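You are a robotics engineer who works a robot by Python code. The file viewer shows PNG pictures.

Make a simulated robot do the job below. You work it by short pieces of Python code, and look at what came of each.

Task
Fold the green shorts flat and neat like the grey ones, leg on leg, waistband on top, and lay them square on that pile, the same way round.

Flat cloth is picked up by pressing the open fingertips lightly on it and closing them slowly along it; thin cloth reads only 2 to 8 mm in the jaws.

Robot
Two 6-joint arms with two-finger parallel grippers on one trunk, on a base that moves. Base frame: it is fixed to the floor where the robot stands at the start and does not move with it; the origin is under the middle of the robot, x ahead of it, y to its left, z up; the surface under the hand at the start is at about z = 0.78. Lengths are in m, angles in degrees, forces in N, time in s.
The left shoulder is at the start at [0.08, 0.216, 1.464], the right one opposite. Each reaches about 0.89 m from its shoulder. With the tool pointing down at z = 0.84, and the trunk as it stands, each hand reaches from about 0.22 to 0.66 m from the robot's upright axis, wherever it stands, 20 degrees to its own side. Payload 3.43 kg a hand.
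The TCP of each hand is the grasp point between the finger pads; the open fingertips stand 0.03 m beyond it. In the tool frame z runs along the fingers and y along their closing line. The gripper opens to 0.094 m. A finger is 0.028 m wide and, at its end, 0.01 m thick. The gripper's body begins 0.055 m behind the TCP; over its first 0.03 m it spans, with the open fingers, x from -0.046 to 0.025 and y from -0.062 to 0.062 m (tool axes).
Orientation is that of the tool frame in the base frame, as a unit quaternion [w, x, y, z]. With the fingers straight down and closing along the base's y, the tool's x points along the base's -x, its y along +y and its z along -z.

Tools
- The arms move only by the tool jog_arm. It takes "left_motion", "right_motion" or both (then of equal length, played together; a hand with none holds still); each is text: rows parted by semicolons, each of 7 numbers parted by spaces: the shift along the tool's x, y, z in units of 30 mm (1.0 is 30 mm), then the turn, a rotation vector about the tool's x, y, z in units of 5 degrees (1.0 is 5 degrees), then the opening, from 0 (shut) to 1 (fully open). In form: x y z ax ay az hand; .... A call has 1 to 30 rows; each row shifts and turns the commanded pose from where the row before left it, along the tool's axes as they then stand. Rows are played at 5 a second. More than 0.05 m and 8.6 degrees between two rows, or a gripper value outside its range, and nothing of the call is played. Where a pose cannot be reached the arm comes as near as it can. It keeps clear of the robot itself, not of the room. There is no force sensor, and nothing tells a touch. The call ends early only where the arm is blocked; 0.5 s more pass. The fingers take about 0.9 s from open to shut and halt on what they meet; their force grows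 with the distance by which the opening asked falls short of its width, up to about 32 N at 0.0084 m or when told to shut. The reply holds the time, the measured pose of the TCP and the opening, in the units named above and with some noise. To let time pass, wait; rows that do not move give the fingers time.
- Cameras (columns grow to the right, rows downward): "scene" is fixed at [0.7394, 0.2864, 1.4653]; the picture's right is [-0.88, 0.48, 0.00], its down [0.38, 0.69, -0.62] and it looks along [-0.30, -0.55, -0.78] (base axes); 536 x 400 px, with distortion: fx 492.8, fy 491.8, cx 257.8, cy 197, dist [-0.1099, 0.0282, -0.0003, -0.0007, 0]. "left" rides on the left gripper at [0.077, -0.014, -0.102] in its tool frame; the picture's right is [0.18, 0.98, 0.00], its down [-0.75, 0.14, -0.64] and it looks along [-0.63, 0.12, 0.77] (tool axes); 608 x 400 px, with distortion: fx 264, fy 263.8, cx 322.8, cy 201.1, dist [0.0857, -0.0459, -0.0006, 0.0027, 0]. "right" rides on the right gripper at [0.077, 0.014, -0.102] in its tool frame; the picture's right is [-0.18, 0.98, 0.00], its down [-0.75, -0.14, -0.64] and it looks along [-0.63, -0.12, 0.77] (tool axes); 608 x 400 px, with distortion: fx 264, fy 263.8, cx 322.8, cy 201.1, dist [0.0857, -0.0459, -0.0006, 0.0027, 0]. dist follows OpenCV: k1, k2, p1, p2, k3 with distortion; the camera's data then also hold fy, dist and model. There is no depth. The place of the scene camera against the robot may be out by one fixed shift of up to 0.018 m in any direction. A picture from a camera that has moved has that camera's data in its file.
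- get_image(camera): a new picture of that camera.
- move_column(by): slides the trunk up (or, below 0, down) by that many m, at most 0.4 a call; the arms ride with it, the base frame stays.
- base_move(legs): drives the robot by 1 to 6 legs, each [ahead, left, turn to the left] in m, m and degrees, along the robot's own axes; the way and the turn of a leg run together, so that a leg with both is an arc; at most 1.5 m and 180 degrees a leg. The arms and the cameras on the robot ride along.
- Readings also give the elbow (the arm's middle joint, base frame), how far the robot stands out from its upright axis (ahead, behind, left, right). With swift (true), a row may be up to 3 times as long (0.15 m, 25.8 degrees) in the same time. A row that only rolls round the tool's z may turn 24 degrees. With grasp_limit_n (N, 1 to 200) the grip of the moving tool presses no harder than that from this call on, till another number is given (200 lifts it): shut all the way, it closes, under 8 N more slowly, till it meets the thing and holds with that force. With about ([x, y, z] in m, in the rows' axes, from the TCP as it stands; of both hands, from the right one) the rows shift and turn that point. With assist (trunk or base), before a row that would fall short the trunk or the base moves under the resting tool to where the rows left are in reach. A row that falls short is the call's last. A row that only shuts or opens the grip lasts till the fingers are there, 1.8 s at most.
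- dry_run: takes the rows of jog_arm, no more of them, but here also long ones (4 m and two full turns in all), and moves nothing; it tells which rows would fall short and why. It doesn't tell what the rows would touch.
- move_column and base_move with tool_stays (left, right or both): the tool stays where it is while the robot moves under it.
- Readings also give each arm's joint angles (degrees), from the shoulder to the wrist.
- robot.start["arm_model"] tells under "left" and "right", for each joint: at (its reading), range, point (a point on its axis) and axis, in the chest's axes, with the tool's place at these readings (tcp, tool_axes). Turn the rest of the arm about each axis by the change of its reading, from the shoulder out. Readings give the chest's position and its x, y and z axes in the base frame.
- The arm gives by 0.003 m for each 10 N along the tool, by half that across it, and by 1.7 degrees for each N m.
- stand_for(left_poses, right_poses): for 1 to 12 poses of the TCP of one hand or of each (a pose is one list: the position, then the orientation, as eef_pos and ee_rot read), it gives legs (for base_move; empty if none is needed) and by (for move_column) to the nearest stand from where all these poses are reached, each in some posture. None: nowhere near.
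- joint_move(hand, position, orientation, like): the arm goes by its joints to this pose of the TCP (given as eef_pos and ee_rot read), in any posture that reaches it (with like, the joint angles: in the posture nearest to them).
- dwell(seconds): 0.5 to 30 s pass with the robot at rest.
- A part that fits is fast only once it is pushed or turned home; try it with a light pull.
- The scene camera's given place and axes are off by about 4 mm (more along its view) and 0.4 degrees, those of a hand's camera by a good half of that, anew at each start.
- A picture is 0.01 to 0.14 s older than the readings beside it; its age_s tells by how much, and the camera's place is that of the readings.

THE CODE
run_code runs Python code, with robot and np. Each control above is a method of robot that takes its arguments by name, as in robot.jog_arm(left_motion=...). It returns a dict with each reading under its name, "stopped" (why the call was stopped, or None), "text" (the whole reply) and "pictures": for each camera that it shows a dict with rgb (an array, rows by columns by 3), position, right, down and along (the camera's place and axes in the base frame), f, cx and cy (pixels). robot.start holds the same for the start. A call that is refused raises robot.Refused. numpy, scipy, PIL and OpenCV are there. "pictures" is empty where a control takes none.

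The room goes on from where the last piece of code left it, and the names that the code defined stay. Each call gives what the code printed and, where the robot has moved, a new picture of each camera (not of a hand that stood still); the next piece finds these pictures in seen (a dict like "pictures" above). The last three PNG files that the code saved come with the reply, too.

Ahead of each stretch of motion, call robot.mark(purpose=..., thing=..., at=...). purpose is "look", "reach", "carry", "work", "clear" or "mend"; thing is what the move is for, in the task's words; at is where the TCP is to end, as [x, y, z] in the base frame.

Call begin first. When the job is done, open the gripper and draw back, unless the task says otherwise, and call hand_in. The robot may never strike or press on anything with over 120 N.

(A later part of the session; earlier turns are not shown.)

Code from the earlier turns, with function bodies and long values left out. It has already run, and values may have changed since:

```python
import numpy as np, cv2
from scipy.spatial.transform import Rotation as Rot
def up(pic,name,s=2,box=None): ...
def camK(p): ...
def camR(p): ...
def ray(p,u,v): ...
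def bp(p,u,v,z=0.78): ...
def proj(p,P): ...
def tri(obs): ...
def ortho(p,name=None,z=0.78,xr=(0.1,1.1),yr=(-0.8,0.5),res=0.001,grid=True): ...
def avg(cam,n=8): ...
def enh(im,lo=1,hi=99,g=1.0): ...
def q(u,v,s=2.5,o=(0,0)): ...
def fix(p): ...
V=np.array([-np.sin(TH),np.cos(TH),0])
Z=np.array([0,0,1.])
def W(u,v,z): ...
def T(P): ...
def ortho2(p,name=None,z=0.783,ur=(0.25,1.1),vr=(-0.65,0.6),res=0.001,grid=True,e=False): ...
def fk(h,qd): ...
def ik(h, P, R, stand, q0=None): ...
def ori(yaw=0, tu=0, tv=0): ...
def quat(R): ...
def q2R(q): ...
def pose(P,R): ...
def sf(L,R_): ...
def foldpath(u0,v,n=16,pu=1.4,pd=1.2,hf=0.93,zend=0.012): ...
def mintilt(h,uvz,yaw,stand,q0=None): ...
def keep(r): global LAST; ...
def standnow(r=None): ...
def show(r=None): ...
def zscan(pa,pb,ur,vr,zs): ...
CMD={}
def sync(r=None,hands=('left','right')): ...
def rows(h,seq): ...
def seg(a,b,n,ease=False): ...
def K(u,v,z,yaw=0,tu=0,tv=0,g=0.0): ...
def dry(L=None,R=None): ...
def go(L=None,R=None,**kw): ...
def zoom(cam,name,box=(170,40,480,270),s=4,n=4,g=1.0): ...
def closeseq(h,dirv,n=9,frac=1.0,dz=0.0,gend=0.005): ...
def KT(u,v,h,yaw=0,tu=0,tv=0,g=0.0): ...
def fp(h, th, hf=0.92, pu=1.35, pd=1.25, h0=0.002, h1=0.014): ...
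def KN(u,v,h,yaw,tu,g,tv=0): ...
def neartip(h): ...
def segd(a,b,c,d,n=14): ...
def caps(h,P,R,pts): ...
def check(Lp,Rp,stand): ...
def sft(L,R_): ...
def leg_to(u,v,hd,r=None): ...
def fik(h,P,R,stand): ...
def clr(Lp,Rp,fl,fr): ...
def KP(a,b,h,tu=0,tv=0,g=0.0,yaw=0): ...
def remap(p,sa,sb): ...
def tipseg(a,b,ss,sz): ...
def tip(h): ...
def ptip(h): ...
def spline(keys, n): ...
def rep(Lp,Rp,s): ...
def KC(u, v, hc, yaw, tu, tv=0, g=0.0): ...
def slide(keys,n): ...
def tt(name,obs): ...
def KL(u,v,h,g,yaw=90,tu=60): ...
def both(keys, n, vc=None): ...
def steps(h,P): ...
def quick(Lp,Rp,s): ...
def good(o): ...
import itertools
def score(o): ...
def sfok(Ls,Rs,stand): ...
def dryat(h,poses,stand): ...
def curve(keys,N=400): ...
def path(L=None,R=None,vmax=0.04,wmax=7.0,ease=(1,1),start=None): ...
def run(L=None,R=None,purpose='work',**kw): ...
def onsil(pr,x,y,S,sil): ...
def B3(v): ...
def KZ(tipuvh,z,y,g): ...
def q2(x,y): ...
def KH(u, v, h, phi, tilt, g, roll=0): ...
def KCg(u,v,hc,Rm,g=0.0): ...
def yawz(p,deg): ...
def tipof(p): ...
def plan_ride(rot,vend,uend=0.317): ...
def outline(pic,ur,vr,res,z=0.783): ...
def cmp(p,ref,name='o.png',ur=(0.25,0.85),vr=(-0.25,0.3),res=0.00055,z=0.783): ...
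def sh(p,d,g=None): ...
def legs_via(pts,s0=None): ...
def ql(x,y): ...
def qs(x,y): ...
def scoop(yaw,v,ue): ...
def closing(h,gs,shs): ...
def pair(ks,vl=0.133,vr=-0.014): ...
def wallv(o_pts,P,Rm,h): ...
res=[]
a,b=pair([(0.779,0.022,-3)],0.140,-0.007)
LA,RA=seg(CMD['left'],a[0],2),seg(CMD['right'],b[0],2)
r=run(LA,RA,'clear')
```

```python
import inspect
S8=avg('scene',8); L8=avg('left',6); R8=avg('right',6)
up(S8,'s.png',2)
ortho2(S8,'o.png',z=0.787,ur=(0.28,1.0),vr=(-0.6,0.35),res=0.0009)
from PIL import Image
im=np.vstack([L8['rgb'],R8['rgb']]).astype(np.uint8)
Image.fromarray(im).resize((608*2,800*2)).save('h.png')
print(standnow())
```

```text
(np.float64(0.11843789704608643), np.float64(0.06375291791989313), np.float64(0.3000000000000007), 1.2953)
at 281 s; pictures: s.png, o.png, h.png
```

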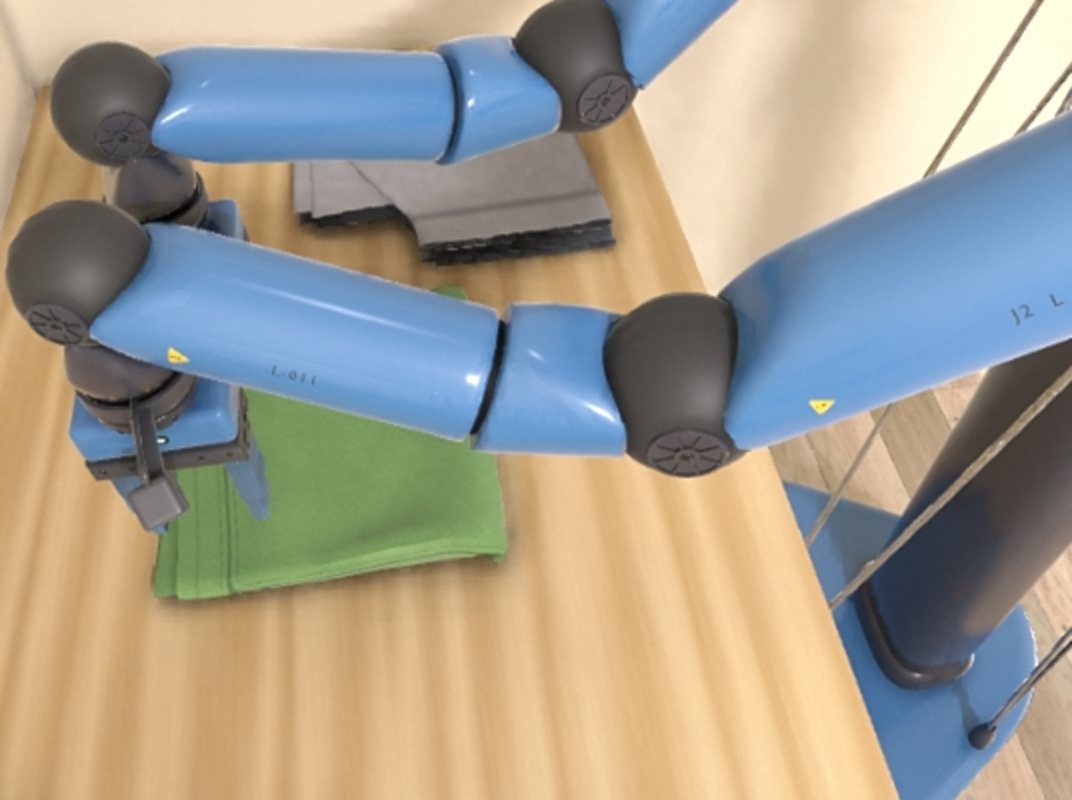

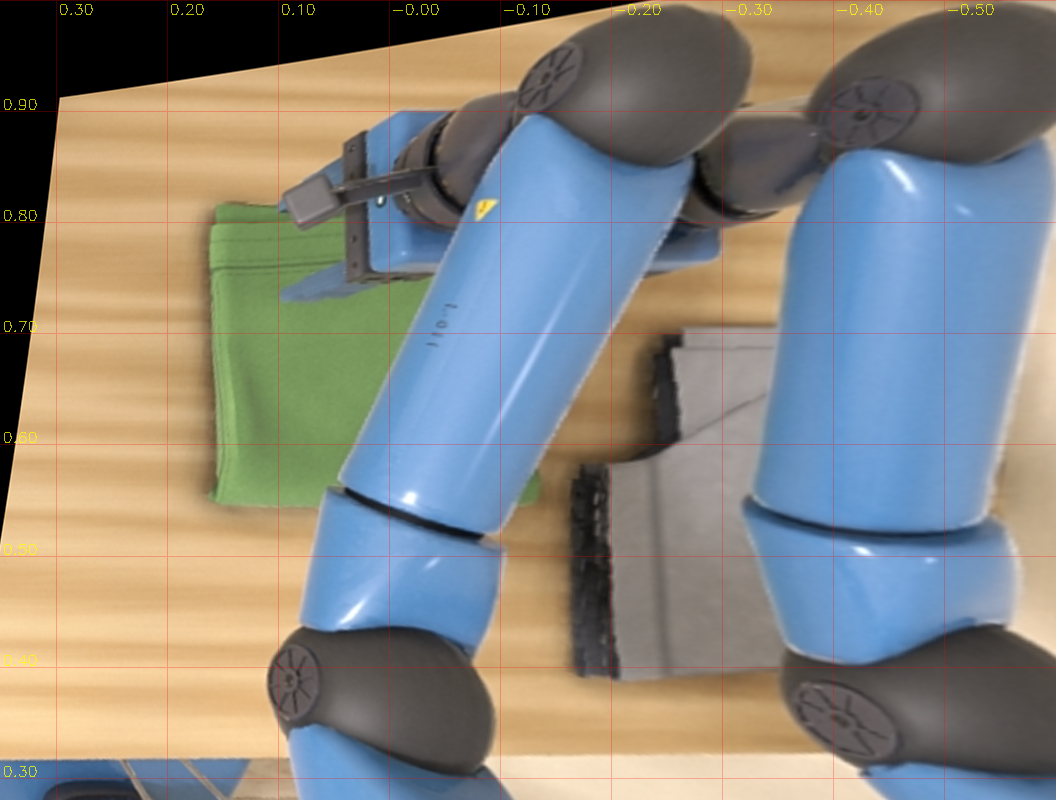

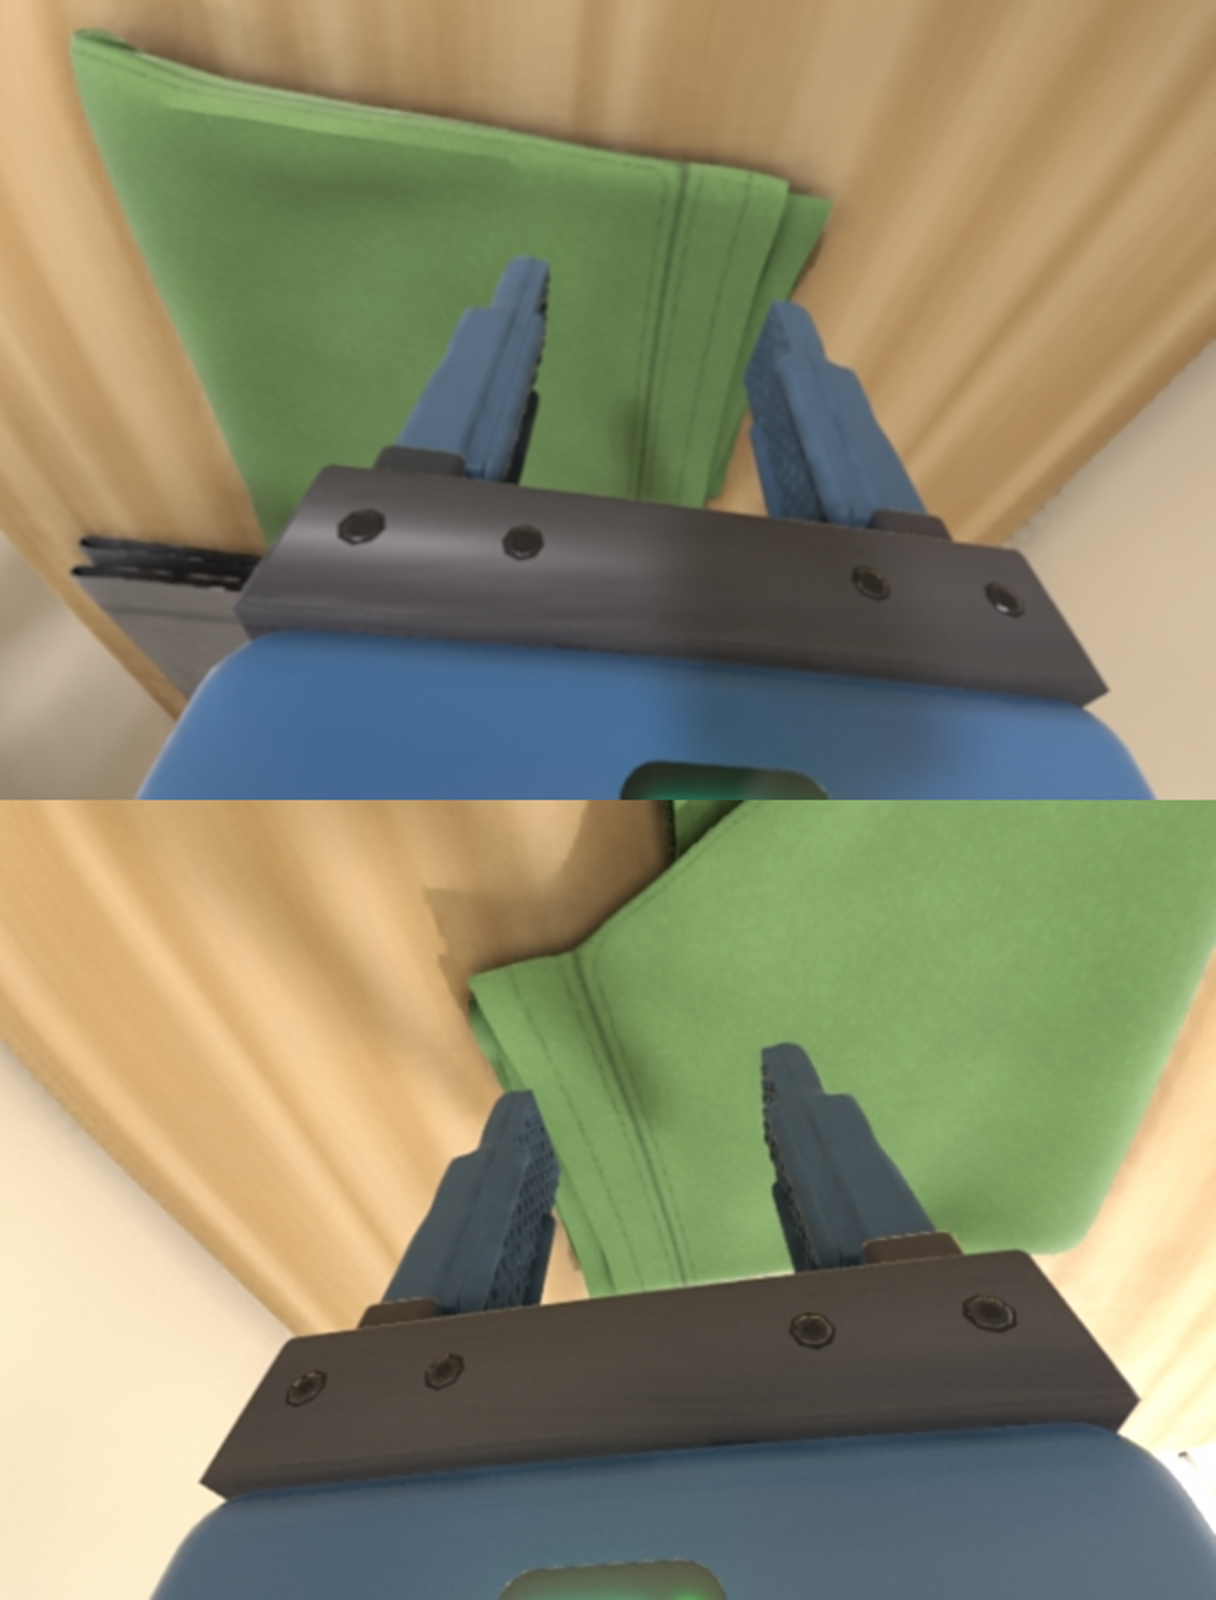

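```python
print(robot.start['chest_pos'] if 'chest_pos' in robot.start else [k for k in robot.start.keys()])
show()
s0=standnow()
Lpark=KT(0.64,0.335,0.16,-105,22,0,0.048)
Rh=KT(0.56,0.118,0.07,-90,7,0,0.048)
Rg=KT(0.56,0.118,0.004,-90,7,0,0.048)
rep(Lpark,Rh,s0);rep(Lpark,Rg,s0)
print(dry([Lpark],[KT(0.66,0.05,0.1,0,12,0,0.05),Rh,Rg]))
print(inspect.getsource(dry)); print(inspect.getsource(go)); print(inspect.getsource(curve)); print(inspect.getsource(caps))
```

```text
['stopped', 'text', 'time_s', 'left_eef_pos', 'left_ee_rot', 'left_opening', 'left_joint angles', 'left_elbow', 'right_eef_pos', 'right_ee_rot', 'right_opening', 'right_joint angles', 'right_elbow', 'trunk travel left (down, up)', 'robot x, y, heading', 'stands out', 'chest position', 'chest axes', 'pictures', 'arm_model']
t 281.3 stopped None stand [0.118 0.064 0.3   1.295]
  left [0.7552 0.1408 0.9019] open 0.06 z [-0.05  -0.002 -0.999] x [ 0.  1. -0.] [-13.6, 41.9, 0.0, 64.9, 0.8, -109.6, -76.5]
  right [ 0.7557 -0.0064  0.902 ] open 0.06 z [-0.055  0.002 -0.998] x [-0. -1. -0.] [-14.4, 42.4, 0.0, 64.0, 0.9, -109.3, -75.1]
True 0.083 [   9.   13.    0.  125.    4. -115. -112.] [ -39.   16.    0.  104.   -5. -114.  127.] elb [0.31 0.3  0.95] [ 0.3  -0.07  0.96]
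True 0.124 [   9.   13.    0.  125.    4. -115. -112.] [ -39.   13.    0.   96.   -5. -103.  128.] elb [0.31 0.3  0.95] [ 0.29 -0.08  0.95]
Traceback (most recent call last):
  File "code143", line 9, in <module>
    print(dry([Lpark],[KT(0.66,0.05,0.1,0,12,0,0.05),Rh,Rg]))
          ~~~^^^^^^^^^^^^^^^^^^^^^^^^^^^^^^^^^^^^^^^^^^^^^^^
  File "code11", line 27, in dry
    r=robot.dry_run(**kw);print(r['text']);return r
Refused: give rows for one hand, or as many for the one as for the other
at 281 s; pictures: none, as the robot has not moved
```

```python
s0=standnow()
Lk=[KT(0.725,0.235,0.115,-94,9,0,0.055),KT(0.69,0.30,0.135,-100,18,0,0.05),KT(0.665,0.325,0.145,-105,24,0,0.048),KT(0.655,0.33,0.15,-108,26,0,0.048)]
Rk=[KT(0.72,0.0,0.095,45,4,0,0.057),KT(0.665,0.035,0.09,0,9,0,0.054),KT(0.60,0.085,0.075,-45,10,0,0.05),KT(0.555,0.118,0.055,-88.5,8,0,0.048)]
L,R=path(Lk,Rk,wmax=7.5);print(len(L))
for i in range(0,len(L),3): rep(L[i],R[i],s0)
rep(L[-1],R[-1],s0)
r=dry(L,R)
# swing
def swing(g0,th=75,rot=92.2,n=6,Lr=0.21,d0=138.5):
    r=Lr/np.sin(np.radians(th));a0=np.radians(d0+th);c=np.array(g0)+r*np.array([-np.sin(a0),np.cos(a0)])
    out=[]
    for f in np.linspace(0,1,n+1):
        a=a0+np.radians(rot)*f;out.append((c+r*np.array([np.sin(a),-np.cos(a)]),rot*f))
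    return out
pk=np.array([(0.545,0.163),(0.815,0.16),(0.80,-0.04),(0.731,-0.07),(0.731,-0.15),(0.545,-0.135)])-np.array([0.575,0.118])
for th in (90,80,70):
  print('th',th)
  for p,a in swing((0.485,0.205),th):
    c,s=np.cos(np.radians(a)),np.sin(np.radians(a));Q=p+pk@np.array([[c,s],[-s,c]])
    print(p.round(3),round(a),'outer fold corner',Q[5].round(3),'hem',Q[4].round(3),'min u',Q[:,0].min().round(3))
```

```text
26
True 0.054 [ -14.   41.    0.   67.    1. -110.  -77.] [ -14.   41.    0.   66.    1. -110.  -73.] elb [0.46 0.22 1.05] [ 0.46 -0.09  1.05]
True 0.094 [ -10.   34.    0.   81.   -1. -112.  -83.] [ -15.   37.    0.   75.    1. -111.  -52.] elb [0.43 0.24 1.02] [ 0.44 -0.09  1.03]
True 0.121 [  -6.   28.    0.   93.   -1. -112.  -89.] [ -16.   32.    0.   83.   -1. -111.  -29.] elb [0.4  0.26 0.99] [ 0.41 -0.09  1.01]
True 0.141 [  -1.   23.    0.  103.   -0. -113.  -96.] [ -19.   27.    0.   91.   -2. -112.   -5.] elb [0.37 0.28 0.98] [ 0.39 -0.09  0.99]
True 0.15 [   2.   19.    0.  110.    1. -112. -102.] [ -23.   23.    0.   97.   -4. -112.   21.] elb [0.35 0.29 0.97] [ 0.36 -0.08  0.98]
True 0.147 [   5.   16.    0.  116.    2. -111. -106.] [ -28.   19.    0.  101.   -5. -112.   47.] elb [0.33 0.29 0.96] [ 0.34 -0.08  0.97]
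True 0.111 [   7.   13.    0.  120.    3. -109. -110.] [ -33.   17.    0.  104.   -6. -112.   74.] elb [0.31 0.29 0.95] [ 0.32 -0.08  0.96]
True 0.092 [   7.   12.    0.  122.    3. -109. -112.] [ -36.   15.    0.  104.   -6. -112.  100.] elb [0.31 0.29 0.95] [ 0.3  -0.07  0.96]
True 0.084 [   8.   11.    0.  123.    4. -108. -114.] [ -39.   14.    0.  104.   -6. -112.  123.] elb [0.3  0.29 0.95] [ 0.29 -0.07  0.95]
True 0.083 [   8.   11.    0.  123.    4. -108. -114.] [ -40.   14.    0.  104.   -5. -112.  126.] elb [0.3  0.29 0.95] [ 0.29 -0.07  0.95]
every row is in reach
th 90
[0.485 0.205] 0 outer fold corner [ 0.455 -0.048] hem [ 0.641 -0.063] min u 0.455
[0.454 0.158] 15 outer fold corner [ 0.492 -0.094] hem [ 0.675 -0.059] min u 0.413
[0.436 0.105] 31 outer fold corner [ 0.539 -0.128] hem [ 0.707 -0.046] min u 0.387
[0.433 0.049] 46 outer fold corner [ 0.594 -0.148] hem [ 0.734 -0.024] min u 0.38
[ 0.445 -0.006] 61 outer fold corner [ 0.653 -0.153] hem [0.755 0.003] min u 0.391
[ 0.471 -0.056] 77 outer fold corner [ 0.71  -0.142] hem [0.767 0.035] min u 0.42
[ 0.509 -0.097] 92 outer fold corner [ 0.763 -0.117] hem [0.771 0.07 ] min u 0.458
th 80
[0.485 0.205] 0 outer fold corner [ 0.455 -0.048] hem [ 0.641 -0.063] min u 0.455
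[0.446 0.164] 15 outer fold corner [ 0.484 -0.088] hem [ 0.667 -0.053] min u 0.405
[0.418 0.114] 31 outer fold corner [ 0.522 -0.119] hem [ 0.689 -0.037] min u 0.37
[0.405 0.058] 46 outer fold corner [ 0.567 -0.139] hem [ 0.707 -0.015] min u 0.352
[0.408 0.001] 61 outer fold corner [ 0.616 -0.146] hem [0.718 0.01 ] min u 0.354
[ 0.425 -0.053] 77 outer fold corner [ 0.665 -0.14 ] hem [0.722 0.038] min u 0.374
[ 0.456 -0.101] 92 outer fold corner [ 0.71  -0.121] hem [0.718 0.065] min u 0.405
th 70
[0.485 0.205] 0 outer fold corner [ 0.455 -0.048] hem [ 0.641 -0.063] min u 0.455
[0.437 0.17 ] 15 outer fold corner [ 0.475 -0.082] hem [ 0.658 -0.047] min u 0.396
[0.4   0.123] 31 outer fold corner [ 0.503 -0.11 ] hem [ 0.671 -0.028] min u 0.351
[0.376 0.068] 46 outer fold corner [ 0.538 -0.129] hem [ 0.677 -0.005] min u 0.323
[0.368 0.009] 61 outer fold corner [ 0.576 -0.138] hem [0.678 0.018] min u 0.314
[ 0.376 -0.05 ] 77 outer fold corner [ 0.616 -0.137] hem [0.673 0.04 ] min u 0.325
[ 0.399 -0.105] 92 outer fold corner [ 0.653 -0.126] hem [0.661 0.061] min u 0.348
at 281 s; pictures: scene
```

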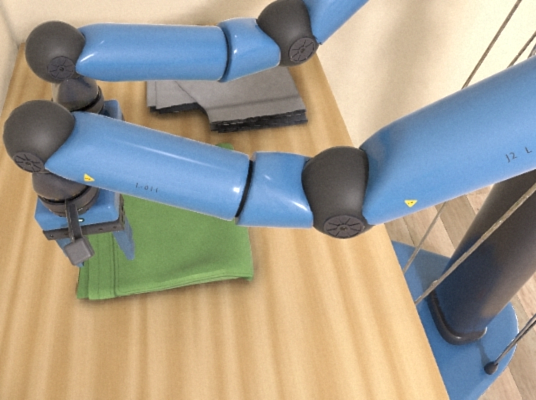

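```python
r=run(L,R,'reach')
S8=avg('scene',8); R8=avg('right',6); L8=avg('left',6); H1=(S8,L8,R8)
up(R8,'r.png',2)
ortho2(R8,'o.png',z=0.79,ur=(0.42,0.75),vr=(-0.05,0.28),res=0.00035)
ortho2(S8,'s.png',z=0.787,ur=(0.28,1.0),vr=(-0.6,0.35),res=0.0009)
```

```text
t 287.1 stopped None stand [0.119 0.064 0.3   1.295]
  left [0.6412 0.3305 0.9575] open 0.0483 z [ 0.441  0.005 -0.898] x [0.28 0.95 0.14] [8.3, 10.9, 0.0, 123.3, 3.7, -108.3, -114.6]
  right [0.5506 0.1186 0.8657] open 0.0489 z [ 0.137  0.003 -0.991] x [-0.02  1.   -0.  ] [-39.9, 14.3, 0.0, 103.5, -5.3, -111.5, 126.6]
  err left [-0.0006  0.0005  0.0005]
  err right [-0.0002  0.0006  0.001 ]
at 287 s; pictures: scene, right, left, r.png, o.png, s.png
```

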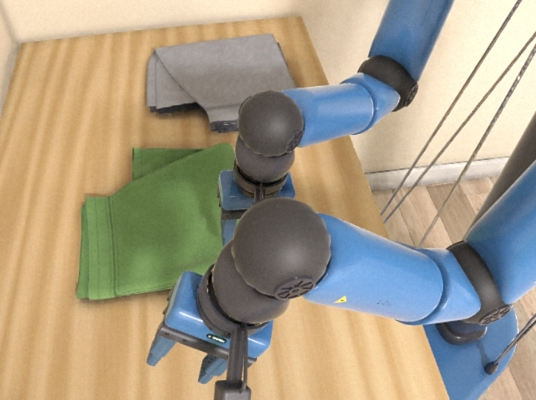

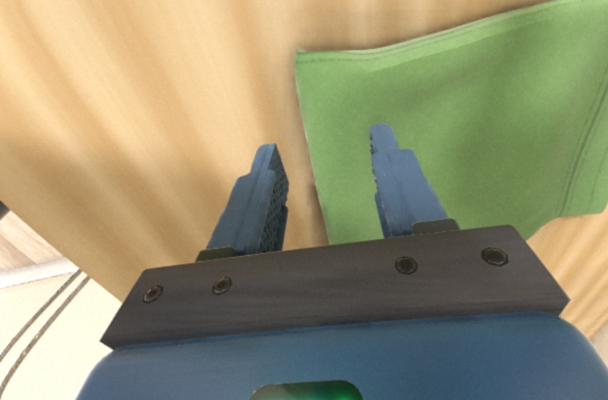

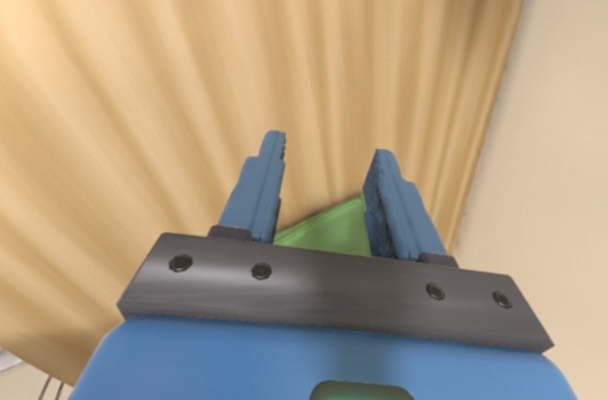

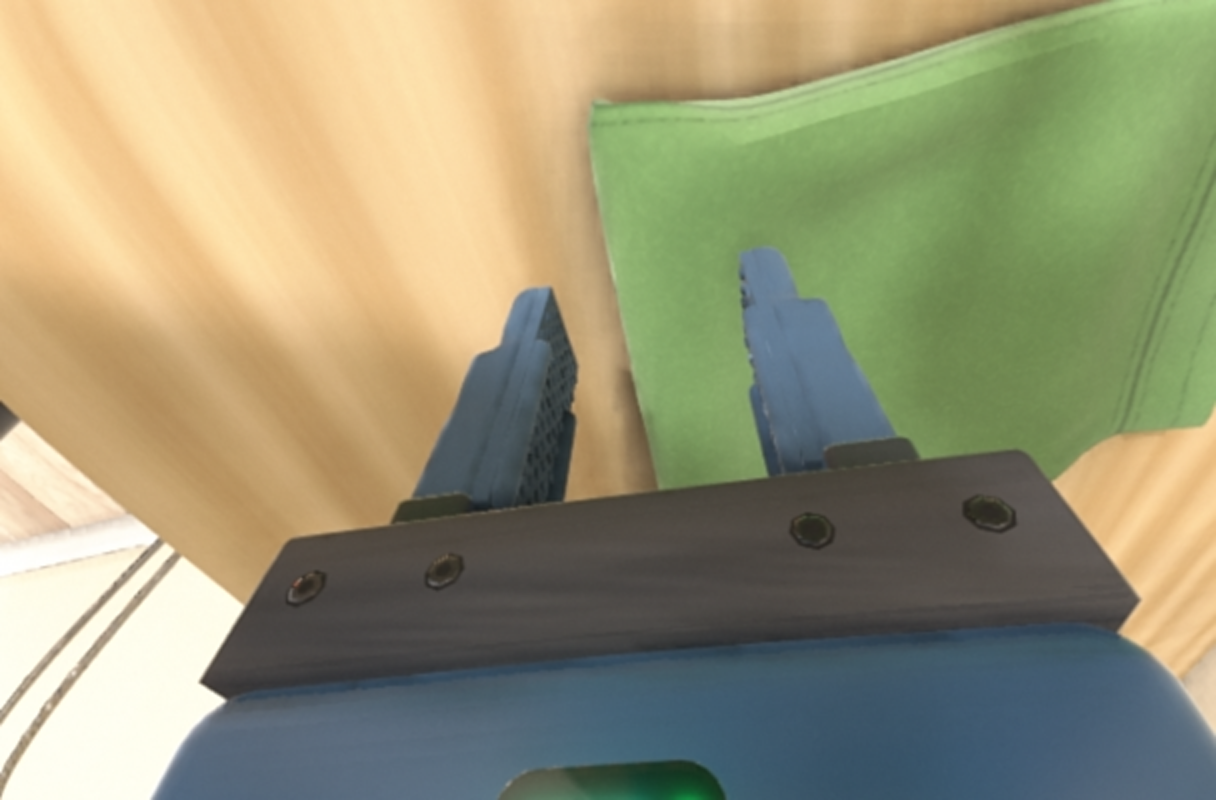

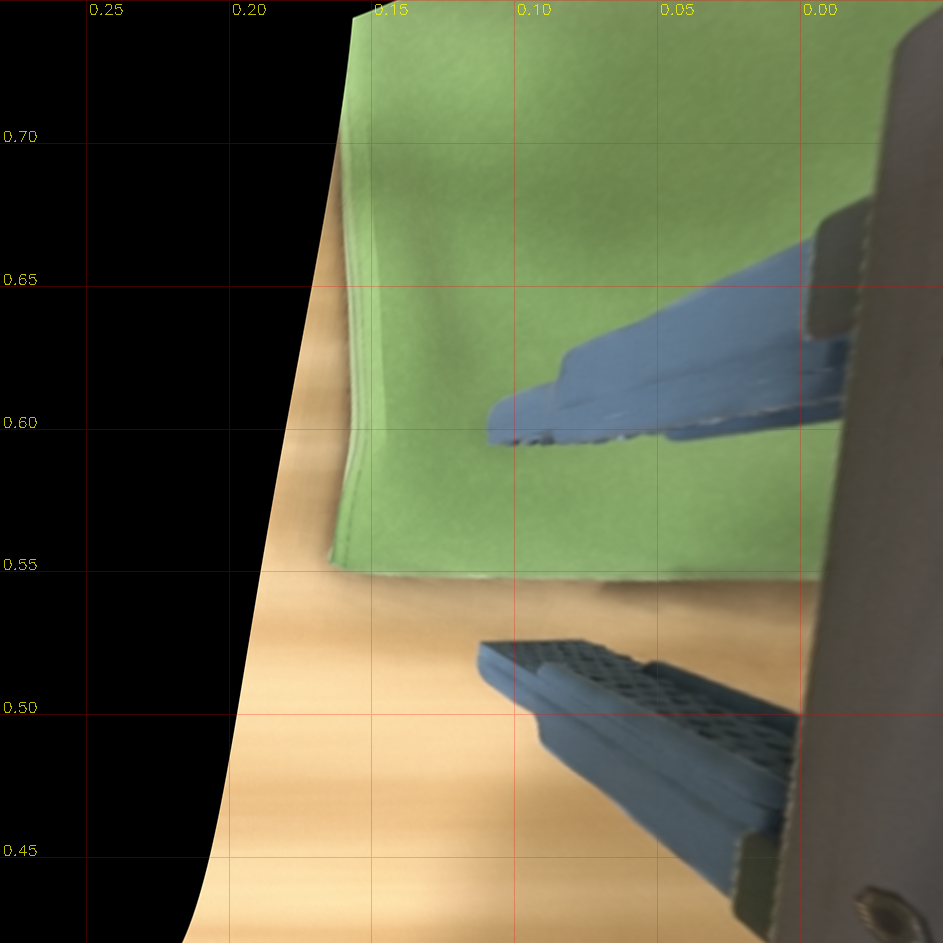

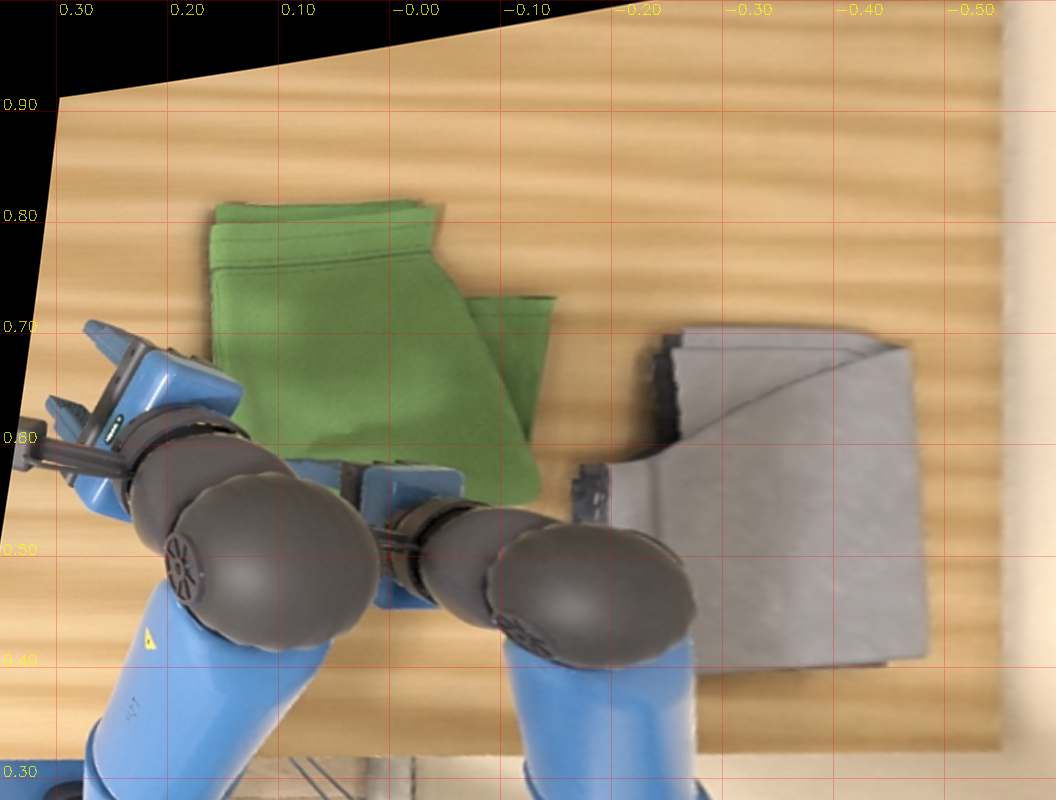

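```python
yw=-89.3
_,R=path(None,[KT(0.5555,0.118,0.025,yw,7.5,0,0.048),KT(0.556,0.118,0.0042,yw,7,0,0.048)],vmax=0.018,ease=(1,1))
gs=[0.043,0.037,0.031,0.025,0.020,0.015,0.011,0.008,0.006,0.006,0.006,0.006]
gl=[0.048,0.048]+gs   # fingers lag the arm
for i,g in enumerate(gs):
    ge=max(0.5*(gl[i]+gl[i+1]),0.010)
    f=(0.048-ge)/0.038
    R.append(KT(0.580-ge/2,0.118,0.0042-0.0010*f,yw,7+3*f,0,g))
print(len(R))
r=run(None,R,'reach')
S8=avg('scene',8); R8=avg('right',6); H2=(S8,R8)
up(R8,'r.png',2)
```

```text
17
t 291.3 stopped None stand [0.119 0.064 0.3   1.295]
  left [0.6401 0.3307 0.9581] open 0.0483 z [ 0.441  0.005 -0.898] x [0.28 0.95 0.14] [8.3, 10.9, 0.0, 123.3, 3.7, -108.3, -114.6]
  right [0.5685 0.1202 0.818 ] open 0.0129 z [ 0.173  0.001 -0.985] x [-0.01  1.   -0.  ] [-39.0, 13.6, 0.0, 95.3, -6.2, -101.0, 127.0]
  err left [-0.0017  0.0007  0.0011]
  err right [-0.0013  0.0022  0.0053]
at 291 s; pictures: scene, right, r.png
```

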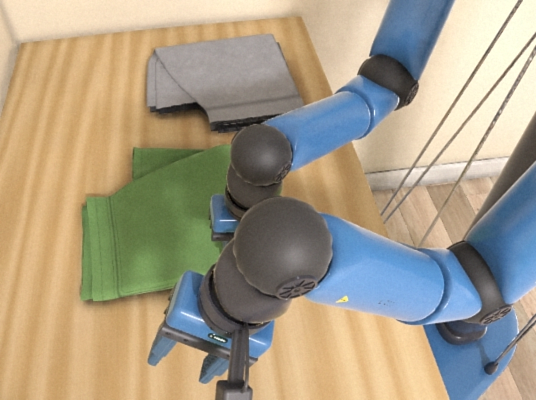

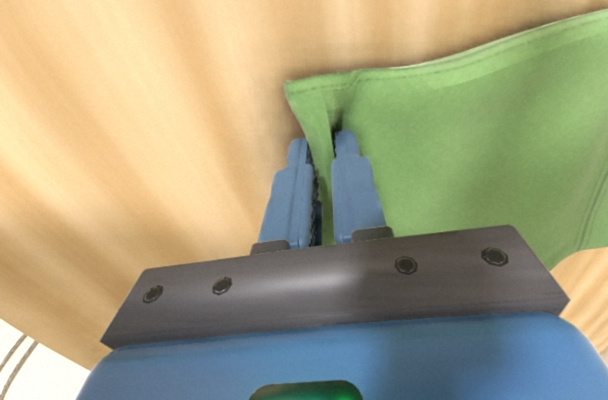

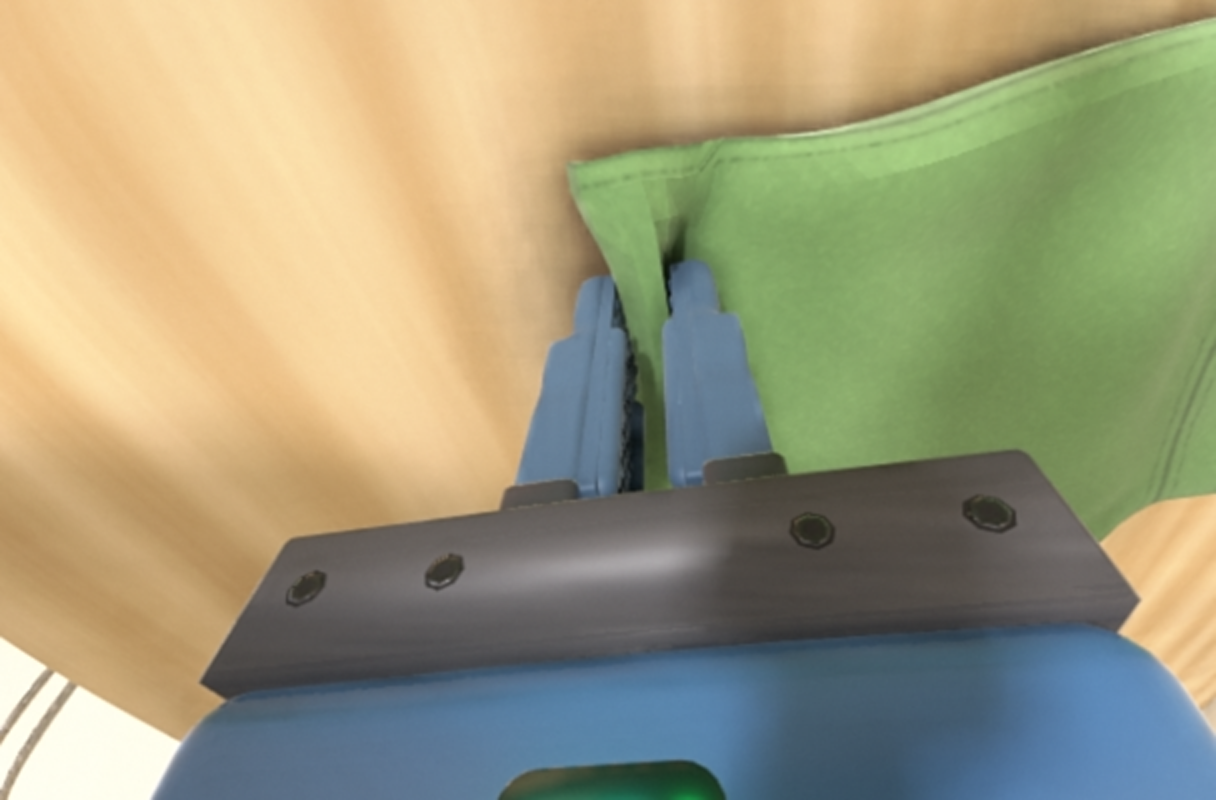

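```python
def KG(u,v,h,rot,lean,g=0.006,y0=-89.3):
    # grip on the fold edge, packet turned by rot; fingers lean toward the packet
    Rm=Rot.from_euler('z',np.radians(rot)).as_matrix()@ori(y0,lean,0)
    return (W(u,v,0.78+h)-0.03*Rm[:,2],Rm,g)
for st in [(0.03,0.15,0.3,1.295),(0.0,0.14,0.3,1.295),(0.03,0.15,0.3,1.37)]:
    print(st)
    Lp=remap(CMD['left'],standnow(),st);Lp=(Lp[0]+Z*(st[3]-1.295),Lp[1],Lp[2])
    for p,a in swing((0.485,0.205),83,93.2):
        print(p.round(3),end=' ');rep(Lp,KG(p[0],p[1],0.017,a,12),st)
```

```text
(0.03, 0.15, 0.3, 1.295)
[0.485 0.205] True 0.104 [   8.   11.    0.  123.    4. -108. -114.] [ -39.   12.    0.   99.   -8. -101.  127.] elb [0.21 0.38 0.95] [0.2  0.01 0.95]
[0.448 0.162] True 0.119 [   8.   11.    0.  123.    4. -108. -114.] [ -36.    3.    0.  111.   -4. -102.  109.] elb [0.21 0.38 0.95] [ 0.15 -0.03  0.93]
[0.423 0.11 ] True 0.161 [   8.   11.    0.  123.    4. -108. -114.] [ -29.   -5.    0.  119.    0. -102.   87.] elb [0.21 0.38 0.95] [ 0.11 -0.06  0.93]
[0.414 0.054] True 0.226 [   8.   11.    0.  123.    4. -108. -114.] [ -17.  -10.    0.  123.    6. -103.   62.] elb [0.21 0.38 0.95] [ 0.09 -0.07  0.93]
[ 0.42  -0.003] True 0.3 [   8.   11.    0.  123.    4. -108. -114.] [  -3.   -9.    0.  123.   11. -107.   35.] elb [0.21 0.38 0.95] [ 0.09 -0.07  0.93]
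[ 0.44  -0.057] True 0.321 [   8.   11.    0.  123.    4. -108. -114.] [   7.   -3.    0.  117.   13. -112.   10.] elb [0.21 0.38 0.95] [ 0.13 -0.07  0.93]
[ 0.475 -0.102] False 0.321 [   8.   11.    0.  123.    4. -108. -114.] [  14.    5.    0.  108.   13. -115.  -12.] elb [0.21 0.38 0.95] [ 0.18 -0.08  0.94]
(0.0, 0.14, 0.3, 1.295)
[0.485 0.205] True 0.093 [   8.   11.    0.  123.    4. -108. -114.] [-38.  17.   0.  92.  -7. -99. 126.] elb [0.18 0.37 0.95] [0.19 0.01 0.96]
[0.448 0.162] True 0.129 [   8.   11.    0.  123.    4. -108. -114.] [ -35.    7.    0.  105.   -4. -101.  108.] elb [0.18 0.37 0.95] [ 0.15 -0.03  0.94]
[0.423 0.11 ] True 0.16 [   8.   11.    0.  123.    4. -108. -114.] [ -28.   -0.    0.  114.    1. -102.   86.] elb [0.18 0.37 0.95] [ 0.11 -0.06  0.93]
[0.414 0.054] True 0.223 [   8.   11.    0.  123.    4. -108. -114.] [ -17.   -5.    0.  119.    6. -104.   62.] elb [0.18 0.37 0.95] [ 0.09 -0.07  0.93]
[ 0.42  -0.003] True 0.297 [   8.   11.    0.  123.    4. -108. -114.] [  -5.   -4.    0.  118.   11. -107.   36.] elb [0.18 0.37 0.95] [ 0.09 -0.07  0.93]
[ 0.44  -0.057] True 0.321 [   8.   11.    0.  123.    4. -108. -114.] [   5.    1.    0.  112.   13. -112.   12.] elb [0.18 0.37 0.95] [ 0.13 -0.08  0.93]
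[ 0.475 -0.102] True 0.321 [   8.   11.    0.  123.    4. -108. -114.] [  11.    9.    0.  102.   13. -114.  -10.] elb [0.18 0.37 0.95] [ 0.17 -0.09  0.94]
(0.03, 0.15, 0.3, 1.37)
[0.485 0.205] True 0.132 [   8.   11.    0.  123.    4. -108. -114.] [-39.  11.   0.  87.  -8. -88. 129.] elb [0.21 0.38 1.02] [0.19 0.   1.02]
[0.448 0.162] True 0.153 [   8.   11.    0.  123.    4. -108. -114.] [-36.   1.   0.  99.  -4. -89. 110.] elb [0.21 0.38 1.02] [ 0.14 -0.04  1.01]
[0.423 0.11 ] True 0.187 [   8.   11.    0.  123.    4. -108. -114.] [-29.  -7.   0. 108.   0. -88.  87.] elb [0.21 0.38 1.02] [ 0.1  -0.07  1.01]
[0.414 0.054] True 0.24 [   8.   11.    0.  123.    4. -108. -114.] [-17. -12.   0. 112.   6. -90.  60.] elb [0.21 0.38 1.02] [ 0.08 -0.08  1.01]
[ 0.42  -0.003] True 0.309 [   8.   11.    0.  123.    4. -108. -114.] [ -3. -11.   0. 111.  10. -94.  32.] elb [0.21 0.38 1.02] [ 0.08 -0.07  1.01]
[ 0.44  -0.057] True 0.321 [   8.   11.    0.  123.    4. -108. -114.] [  7.  -5.   0. 106.  12. -99.   7.] elb [0.21 0.38 1.02] [ 0.11 -0.07  1.01]
[ 0.475 -0.102] True 0.321 [   8.   11.    0.  123.    4. -108. -114.] [  13.    3.    0.   96.   12. -103.  -15.] elb [0.21 0.38 1.02] [ 0.17 -0.08  1.01]
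at 291 s; pictures: none, as the robot has not moved
```

```python
def KG(u,v,h,rot,lean,g=0.006,y0=-89.3,tu=0):
    Rm=Rot.from_rotvec(-V*np.radians(tu)).as_matrix()@Rot.from_euler('z',np.radians(rot)).as_matrix()@ori(y0,lean,0)
    return (W(u,v,0.78+h)-0.03*Rm[:,2],Rm,g)
for ch in (1.295,1.36):
    st=(0.025,0.145,0.3,ch);print('chest',ch)
    Lp=remap(CMD['left'],standnow(),st);Lp=(Lp[0]+Z*(st[3]-1.295),Lp[1],Lp[2])
    ks=[KG(p[0],p[1],0.017,a,10-2*a/93) for p,a in swing((0.481,0.2),83,93.2)]
    rep(Lp,ks[-1],st);print(dryat('right',ks,st))
    st=(0.14,0.13,-38,ch)
    Lg=KT(0.675,-0.09,0.005,-176,0,7,0.048);Rg=ks[-1]
    rep(Lg,Rg,st);print(dryat('right',[Rg,sh(Rg,[0,0,0.04])],st));print(dryat('left',[KT(0.7,0.0,0.1,-130,10,0,0.048),Lg,sh(Lg,[0,0,0.05])],st))
    rep(sh(Lg,[0,0,0.05]),sh(Rg,[0,0,0.04]),st)
    st=(0.12,-0.15,-38,ch)
    Le=KP(0.625,-0.44,0.045,0,8,0.006,-180);Re=KP(0.427,-0.44,0.045,0,8,0.006,0)
    rep(Le,Re,st);rep(sh(Le,[0,0.02,0.08]),sh(Re,[0,0.02,0.08]),st)
    print(dryat('right',[Re,sh(Re,[0,0.02,0.08])],st));print(dryat('left',[KT(0.7,-0.3,0.1,-130,10,0,0.048),Le,sh(Le,[0,0.02,0.08])],st))
```

```text
chest 1.295
True 0.321 [   8.   11.    0.  123.    4. -108. -114.] [  11.    5.    0.  109.    9. -115.  -11.] elb [0.21 0.38 0.95] [ 0.17 -0.08  0.94]
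every row is in reach
True 0.057 [  -9.   25.    0.   79.   -5. -108. -130.] [ -31.   10.    0.  102.    9. -113.   -8.] elb [0.46 0.12 0.98] [ 0.17 -0.1   0.94]
right hand would fall short: row 2 (row 2: joint 5 at its end (1 is at the shoulder); short by 0.028 m and 0.0 degrees; the last pose is in reach with the trunk moved by 0.05 m; with assist the robot looks for a place from which the rows are in reach)
left hand would fall short: row 1, 2, 3 (row 1: joint 5 at its end (1 is at the shoulder); short by 0.011 m and 6.0 degrees; the last pose is in reach with the trunk moved by 0.05 m; with assist the robot looks for a place from which the rows are in reach)
False 0.049 [  -9.   25.    0.   87.   -5. -115. -131.] [ -31.    9.    0.  110.    9. -115.   -7.] elb [0.46 0.11 0.98] [ 0.16 -0.1   0.94]
False 0.054 [ -12.   29.    0.   78.   -6. -114. -128.] [ -27.   10.    0.  107.    9. -115.  -10.] elb [ 0.45 -0.19  1.  ] [ 0.15 -0.39  0.95]
False 0.032 [ -11.   23.    0.  101.   -8. -115. -132.] [ -29.    8.    0.  123.   11. -115.   -5.] elb [ 0.43 -0.16  0.98] [ 0.14 -0.38  0.94]
right hand would fall short: row 1, 2 (row 1: joint 5 at its end (1 is at the shoulder); short by 0.007 m and 9.0 degrees; the last pose is in reach with the trunk moved by 0.1 m; with assist the robot looks for a place from which the rows are in reach)
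left hand would fall short: row 2, 3 (row 2: joint 5 at its end (1 is at the shoulder); short by 0.123 m and 49.0 degrees; the last pose is in reach with the trunk moved by 0.1 m; with assist the robot looks for a place from which the rows are in reach)
chest 1.36
True 0.321 [   8.   11.    0.  123.    4. -108. -114.] [  11.    3.    0.   99.    8. -104.  -13.] elb [0.21 0.38 1.01] [ 0.16 -0.08  1.  ]
every row is in reach
True 0.067 [  -9.   24.    0.   67.   -5.  -97. -129.] [ -31.    8.    0.   93.    8. -102.   -9.] elb [0.46 0.12 1.05] [ 0.16 -0.1   1.01]
every row is in reach
left hand would fall short: row 2, 3 (row 2: the arm would meet the other arm; short by 0.045 m and 16.0 degrees; the last pose is in reach with the trunk moved by -0.05 m; with assist the robot looks for a place from which the rows are in reach)
True 0.066 [  -9.   24.    0.   77.   -5. -106. -130.] [ -31.    9.    0.   99.    8. -109.   -8.] elb [0.46 0.12 1.05] [ 0.16 -0.1   1.01]
True 0.063 [ -12.   28.    0.   68.   -5. -103. -127.] [ -27.    9.    0.   96.    8. -107.  -12.] elb [ 0.45 -0.19  1.06] [ 0.14 -0.39  1.01]
False 0.044 [ -11.   26.    0.   86.   -6. -115. -130.] [ -30.    9.    0.  110.    9. -115.   -7.] elb [ 0.44 -0.17  1.05] [ 0.14 -0.38  1.01]
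right hand would fall short: row 2 (row 2: joint 5 at its end (1 is at the shoulder); short by 0.03 m and 0.0 degrees; the last pose is in reach with the trunk moved by 0.05 m; with assist the robot looks for a place from which the rows are in reach)
left hand would fall short: row 2, 3 (row 2: the arm would meet the other arm; short by 0.031 m and 12.0 degrees; the last pose is in reach with the trunk moved by 0.05 m; with assist the robot looks for a place from which the rows are in reach)
at 291 s; pictures: scene
```

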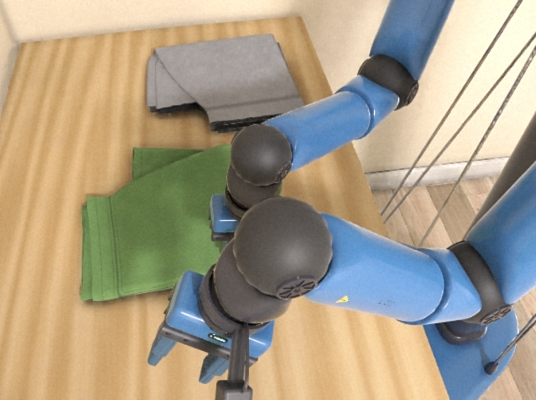

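```python
_,R=path(None,[KG(0.573,0.119,0.017,0,11)],vmax=0.008,ease=(0,0))
r=run(None,R,'carry')
robot.mark(purpose='carry',thing='green shorts',at=[float(x) for x in CMD['right'][0]+W(-0.094,0.081,0)])
r=keep(robot.move_column(by=0.10,tool_stays='right'));sync(r);show(r)
R8=avg('right',4);up(R8,'r.png',2)
```

```text
t 293.0 stopped None stand [0.118 0.064 0.3   1.295]
  left [0.6412 0.3305 0.9576] open 0.0483 z [ 0.441  0.005 -0.898] x [0.28 0.95 0.14] [8.3, 10.9, 0.0, 123.3, 3.7, -108.3, -114.6]
  right [0.5668 0.1201 0.827 ] open 0.0099 z [ 0.189  0.    -0.982] x [-0.01  1.   -0.  ] [-39.6, 13.2, 0.0, 97.4, -7.1, -102.1, 127.1]
  err left [-0.0006  0.0005  0.0006]
  err right [-0.0005  0.0011  0.0006]
t 295.0 stopped None stand [0.119 0.064 0.3   1.395]
  left [0.6411 0.3309 1.0576] open 0.0483 z [ 0.441  0.005 -0.898] x [0.28 0.95 0.14] [8.4, 11.0, 0.0, 123.3, 3.7, -108.3, -114.6]
  right [0.5672 0.1199 0.8265] open 0.0099 z [ 0.189  0.    -0.982] x [-0.01  1.   -0.  ] [-39.5, 11.8, 0.0, 81.2, -6.9, -84.6, 129.1]
at 295 s; pictures: scene, right, left, r.png
```

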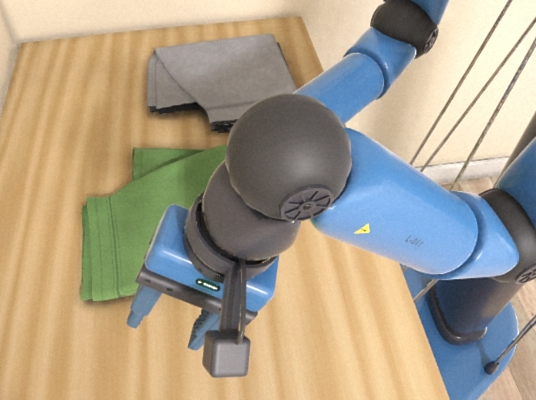

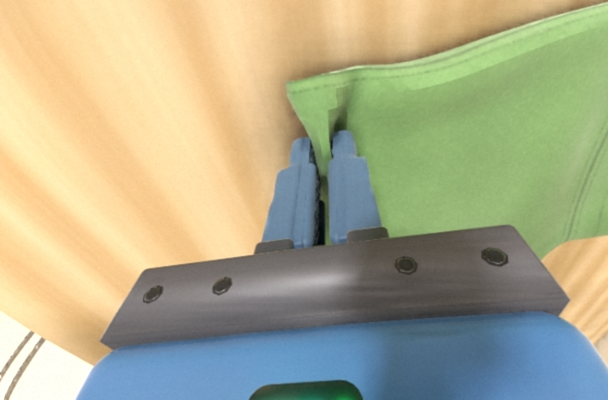

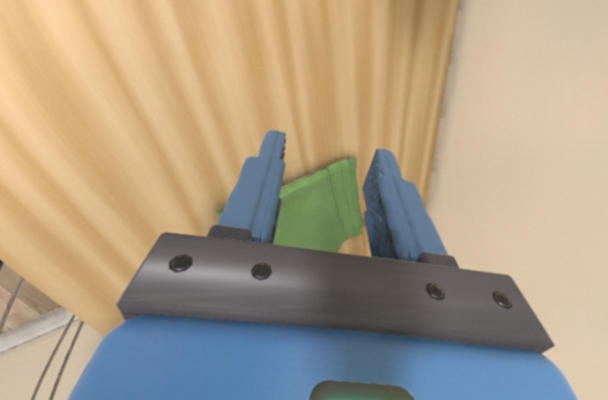

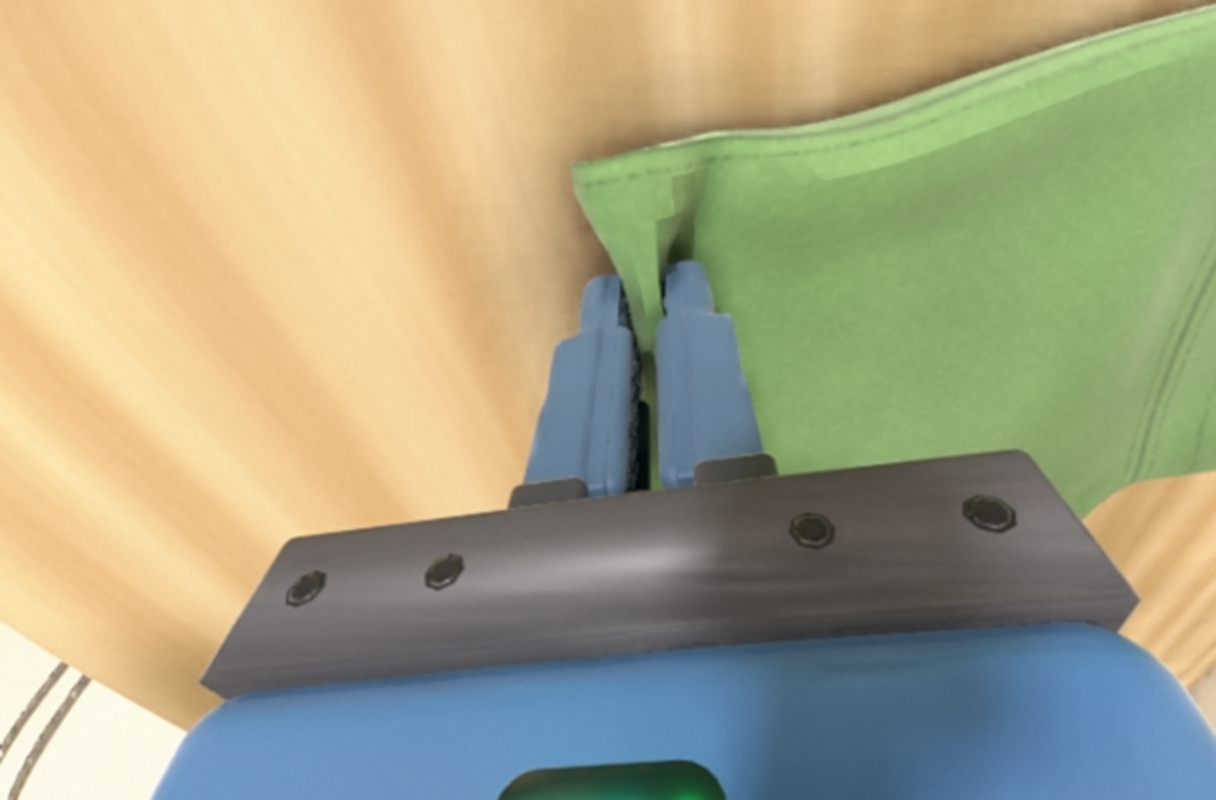

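```python
robot.mark(purpose='carry',thing='green shorts',at=[float(x) for x in CMD['right'][0]+W(-0.094,0.081,0)])
r=keep(robot.base_move(legs=[leg_to(0.025,0.145,0.3)]));sync(r);show(r)
S8=avg('scene',8);R8=avg('right',4);up(R8,'r.png',2);H3=(S8,R8)
ortho2(S8,'s.png',z=0.787,ur=(0.28,1.0),vr=(-0.6,0.35),res=0.0009)
```

```text
t 296.9 stopped None stand [0.02  0.142 0.1   1.395]
  left [0.5467 0.4131 1.0578] open 0.0483 z [ 0.441  0.002 -0.897] x [0.28 0.95 0.14] [8.3, 11.0, 0.0, 123.3, 3.7, -108.4, -114.6]
  right [0.4728 0.2026 0.8271] open 0.0099 z [ 0.192  0.001 -0.981] x [-0.01  1.   -0.  ] [-39.6, 11.8, 0.0, 81.3, -7.0, -84.7, 129.2]
at 297 s; pictures: scene, right, left, r.png, s.png
```

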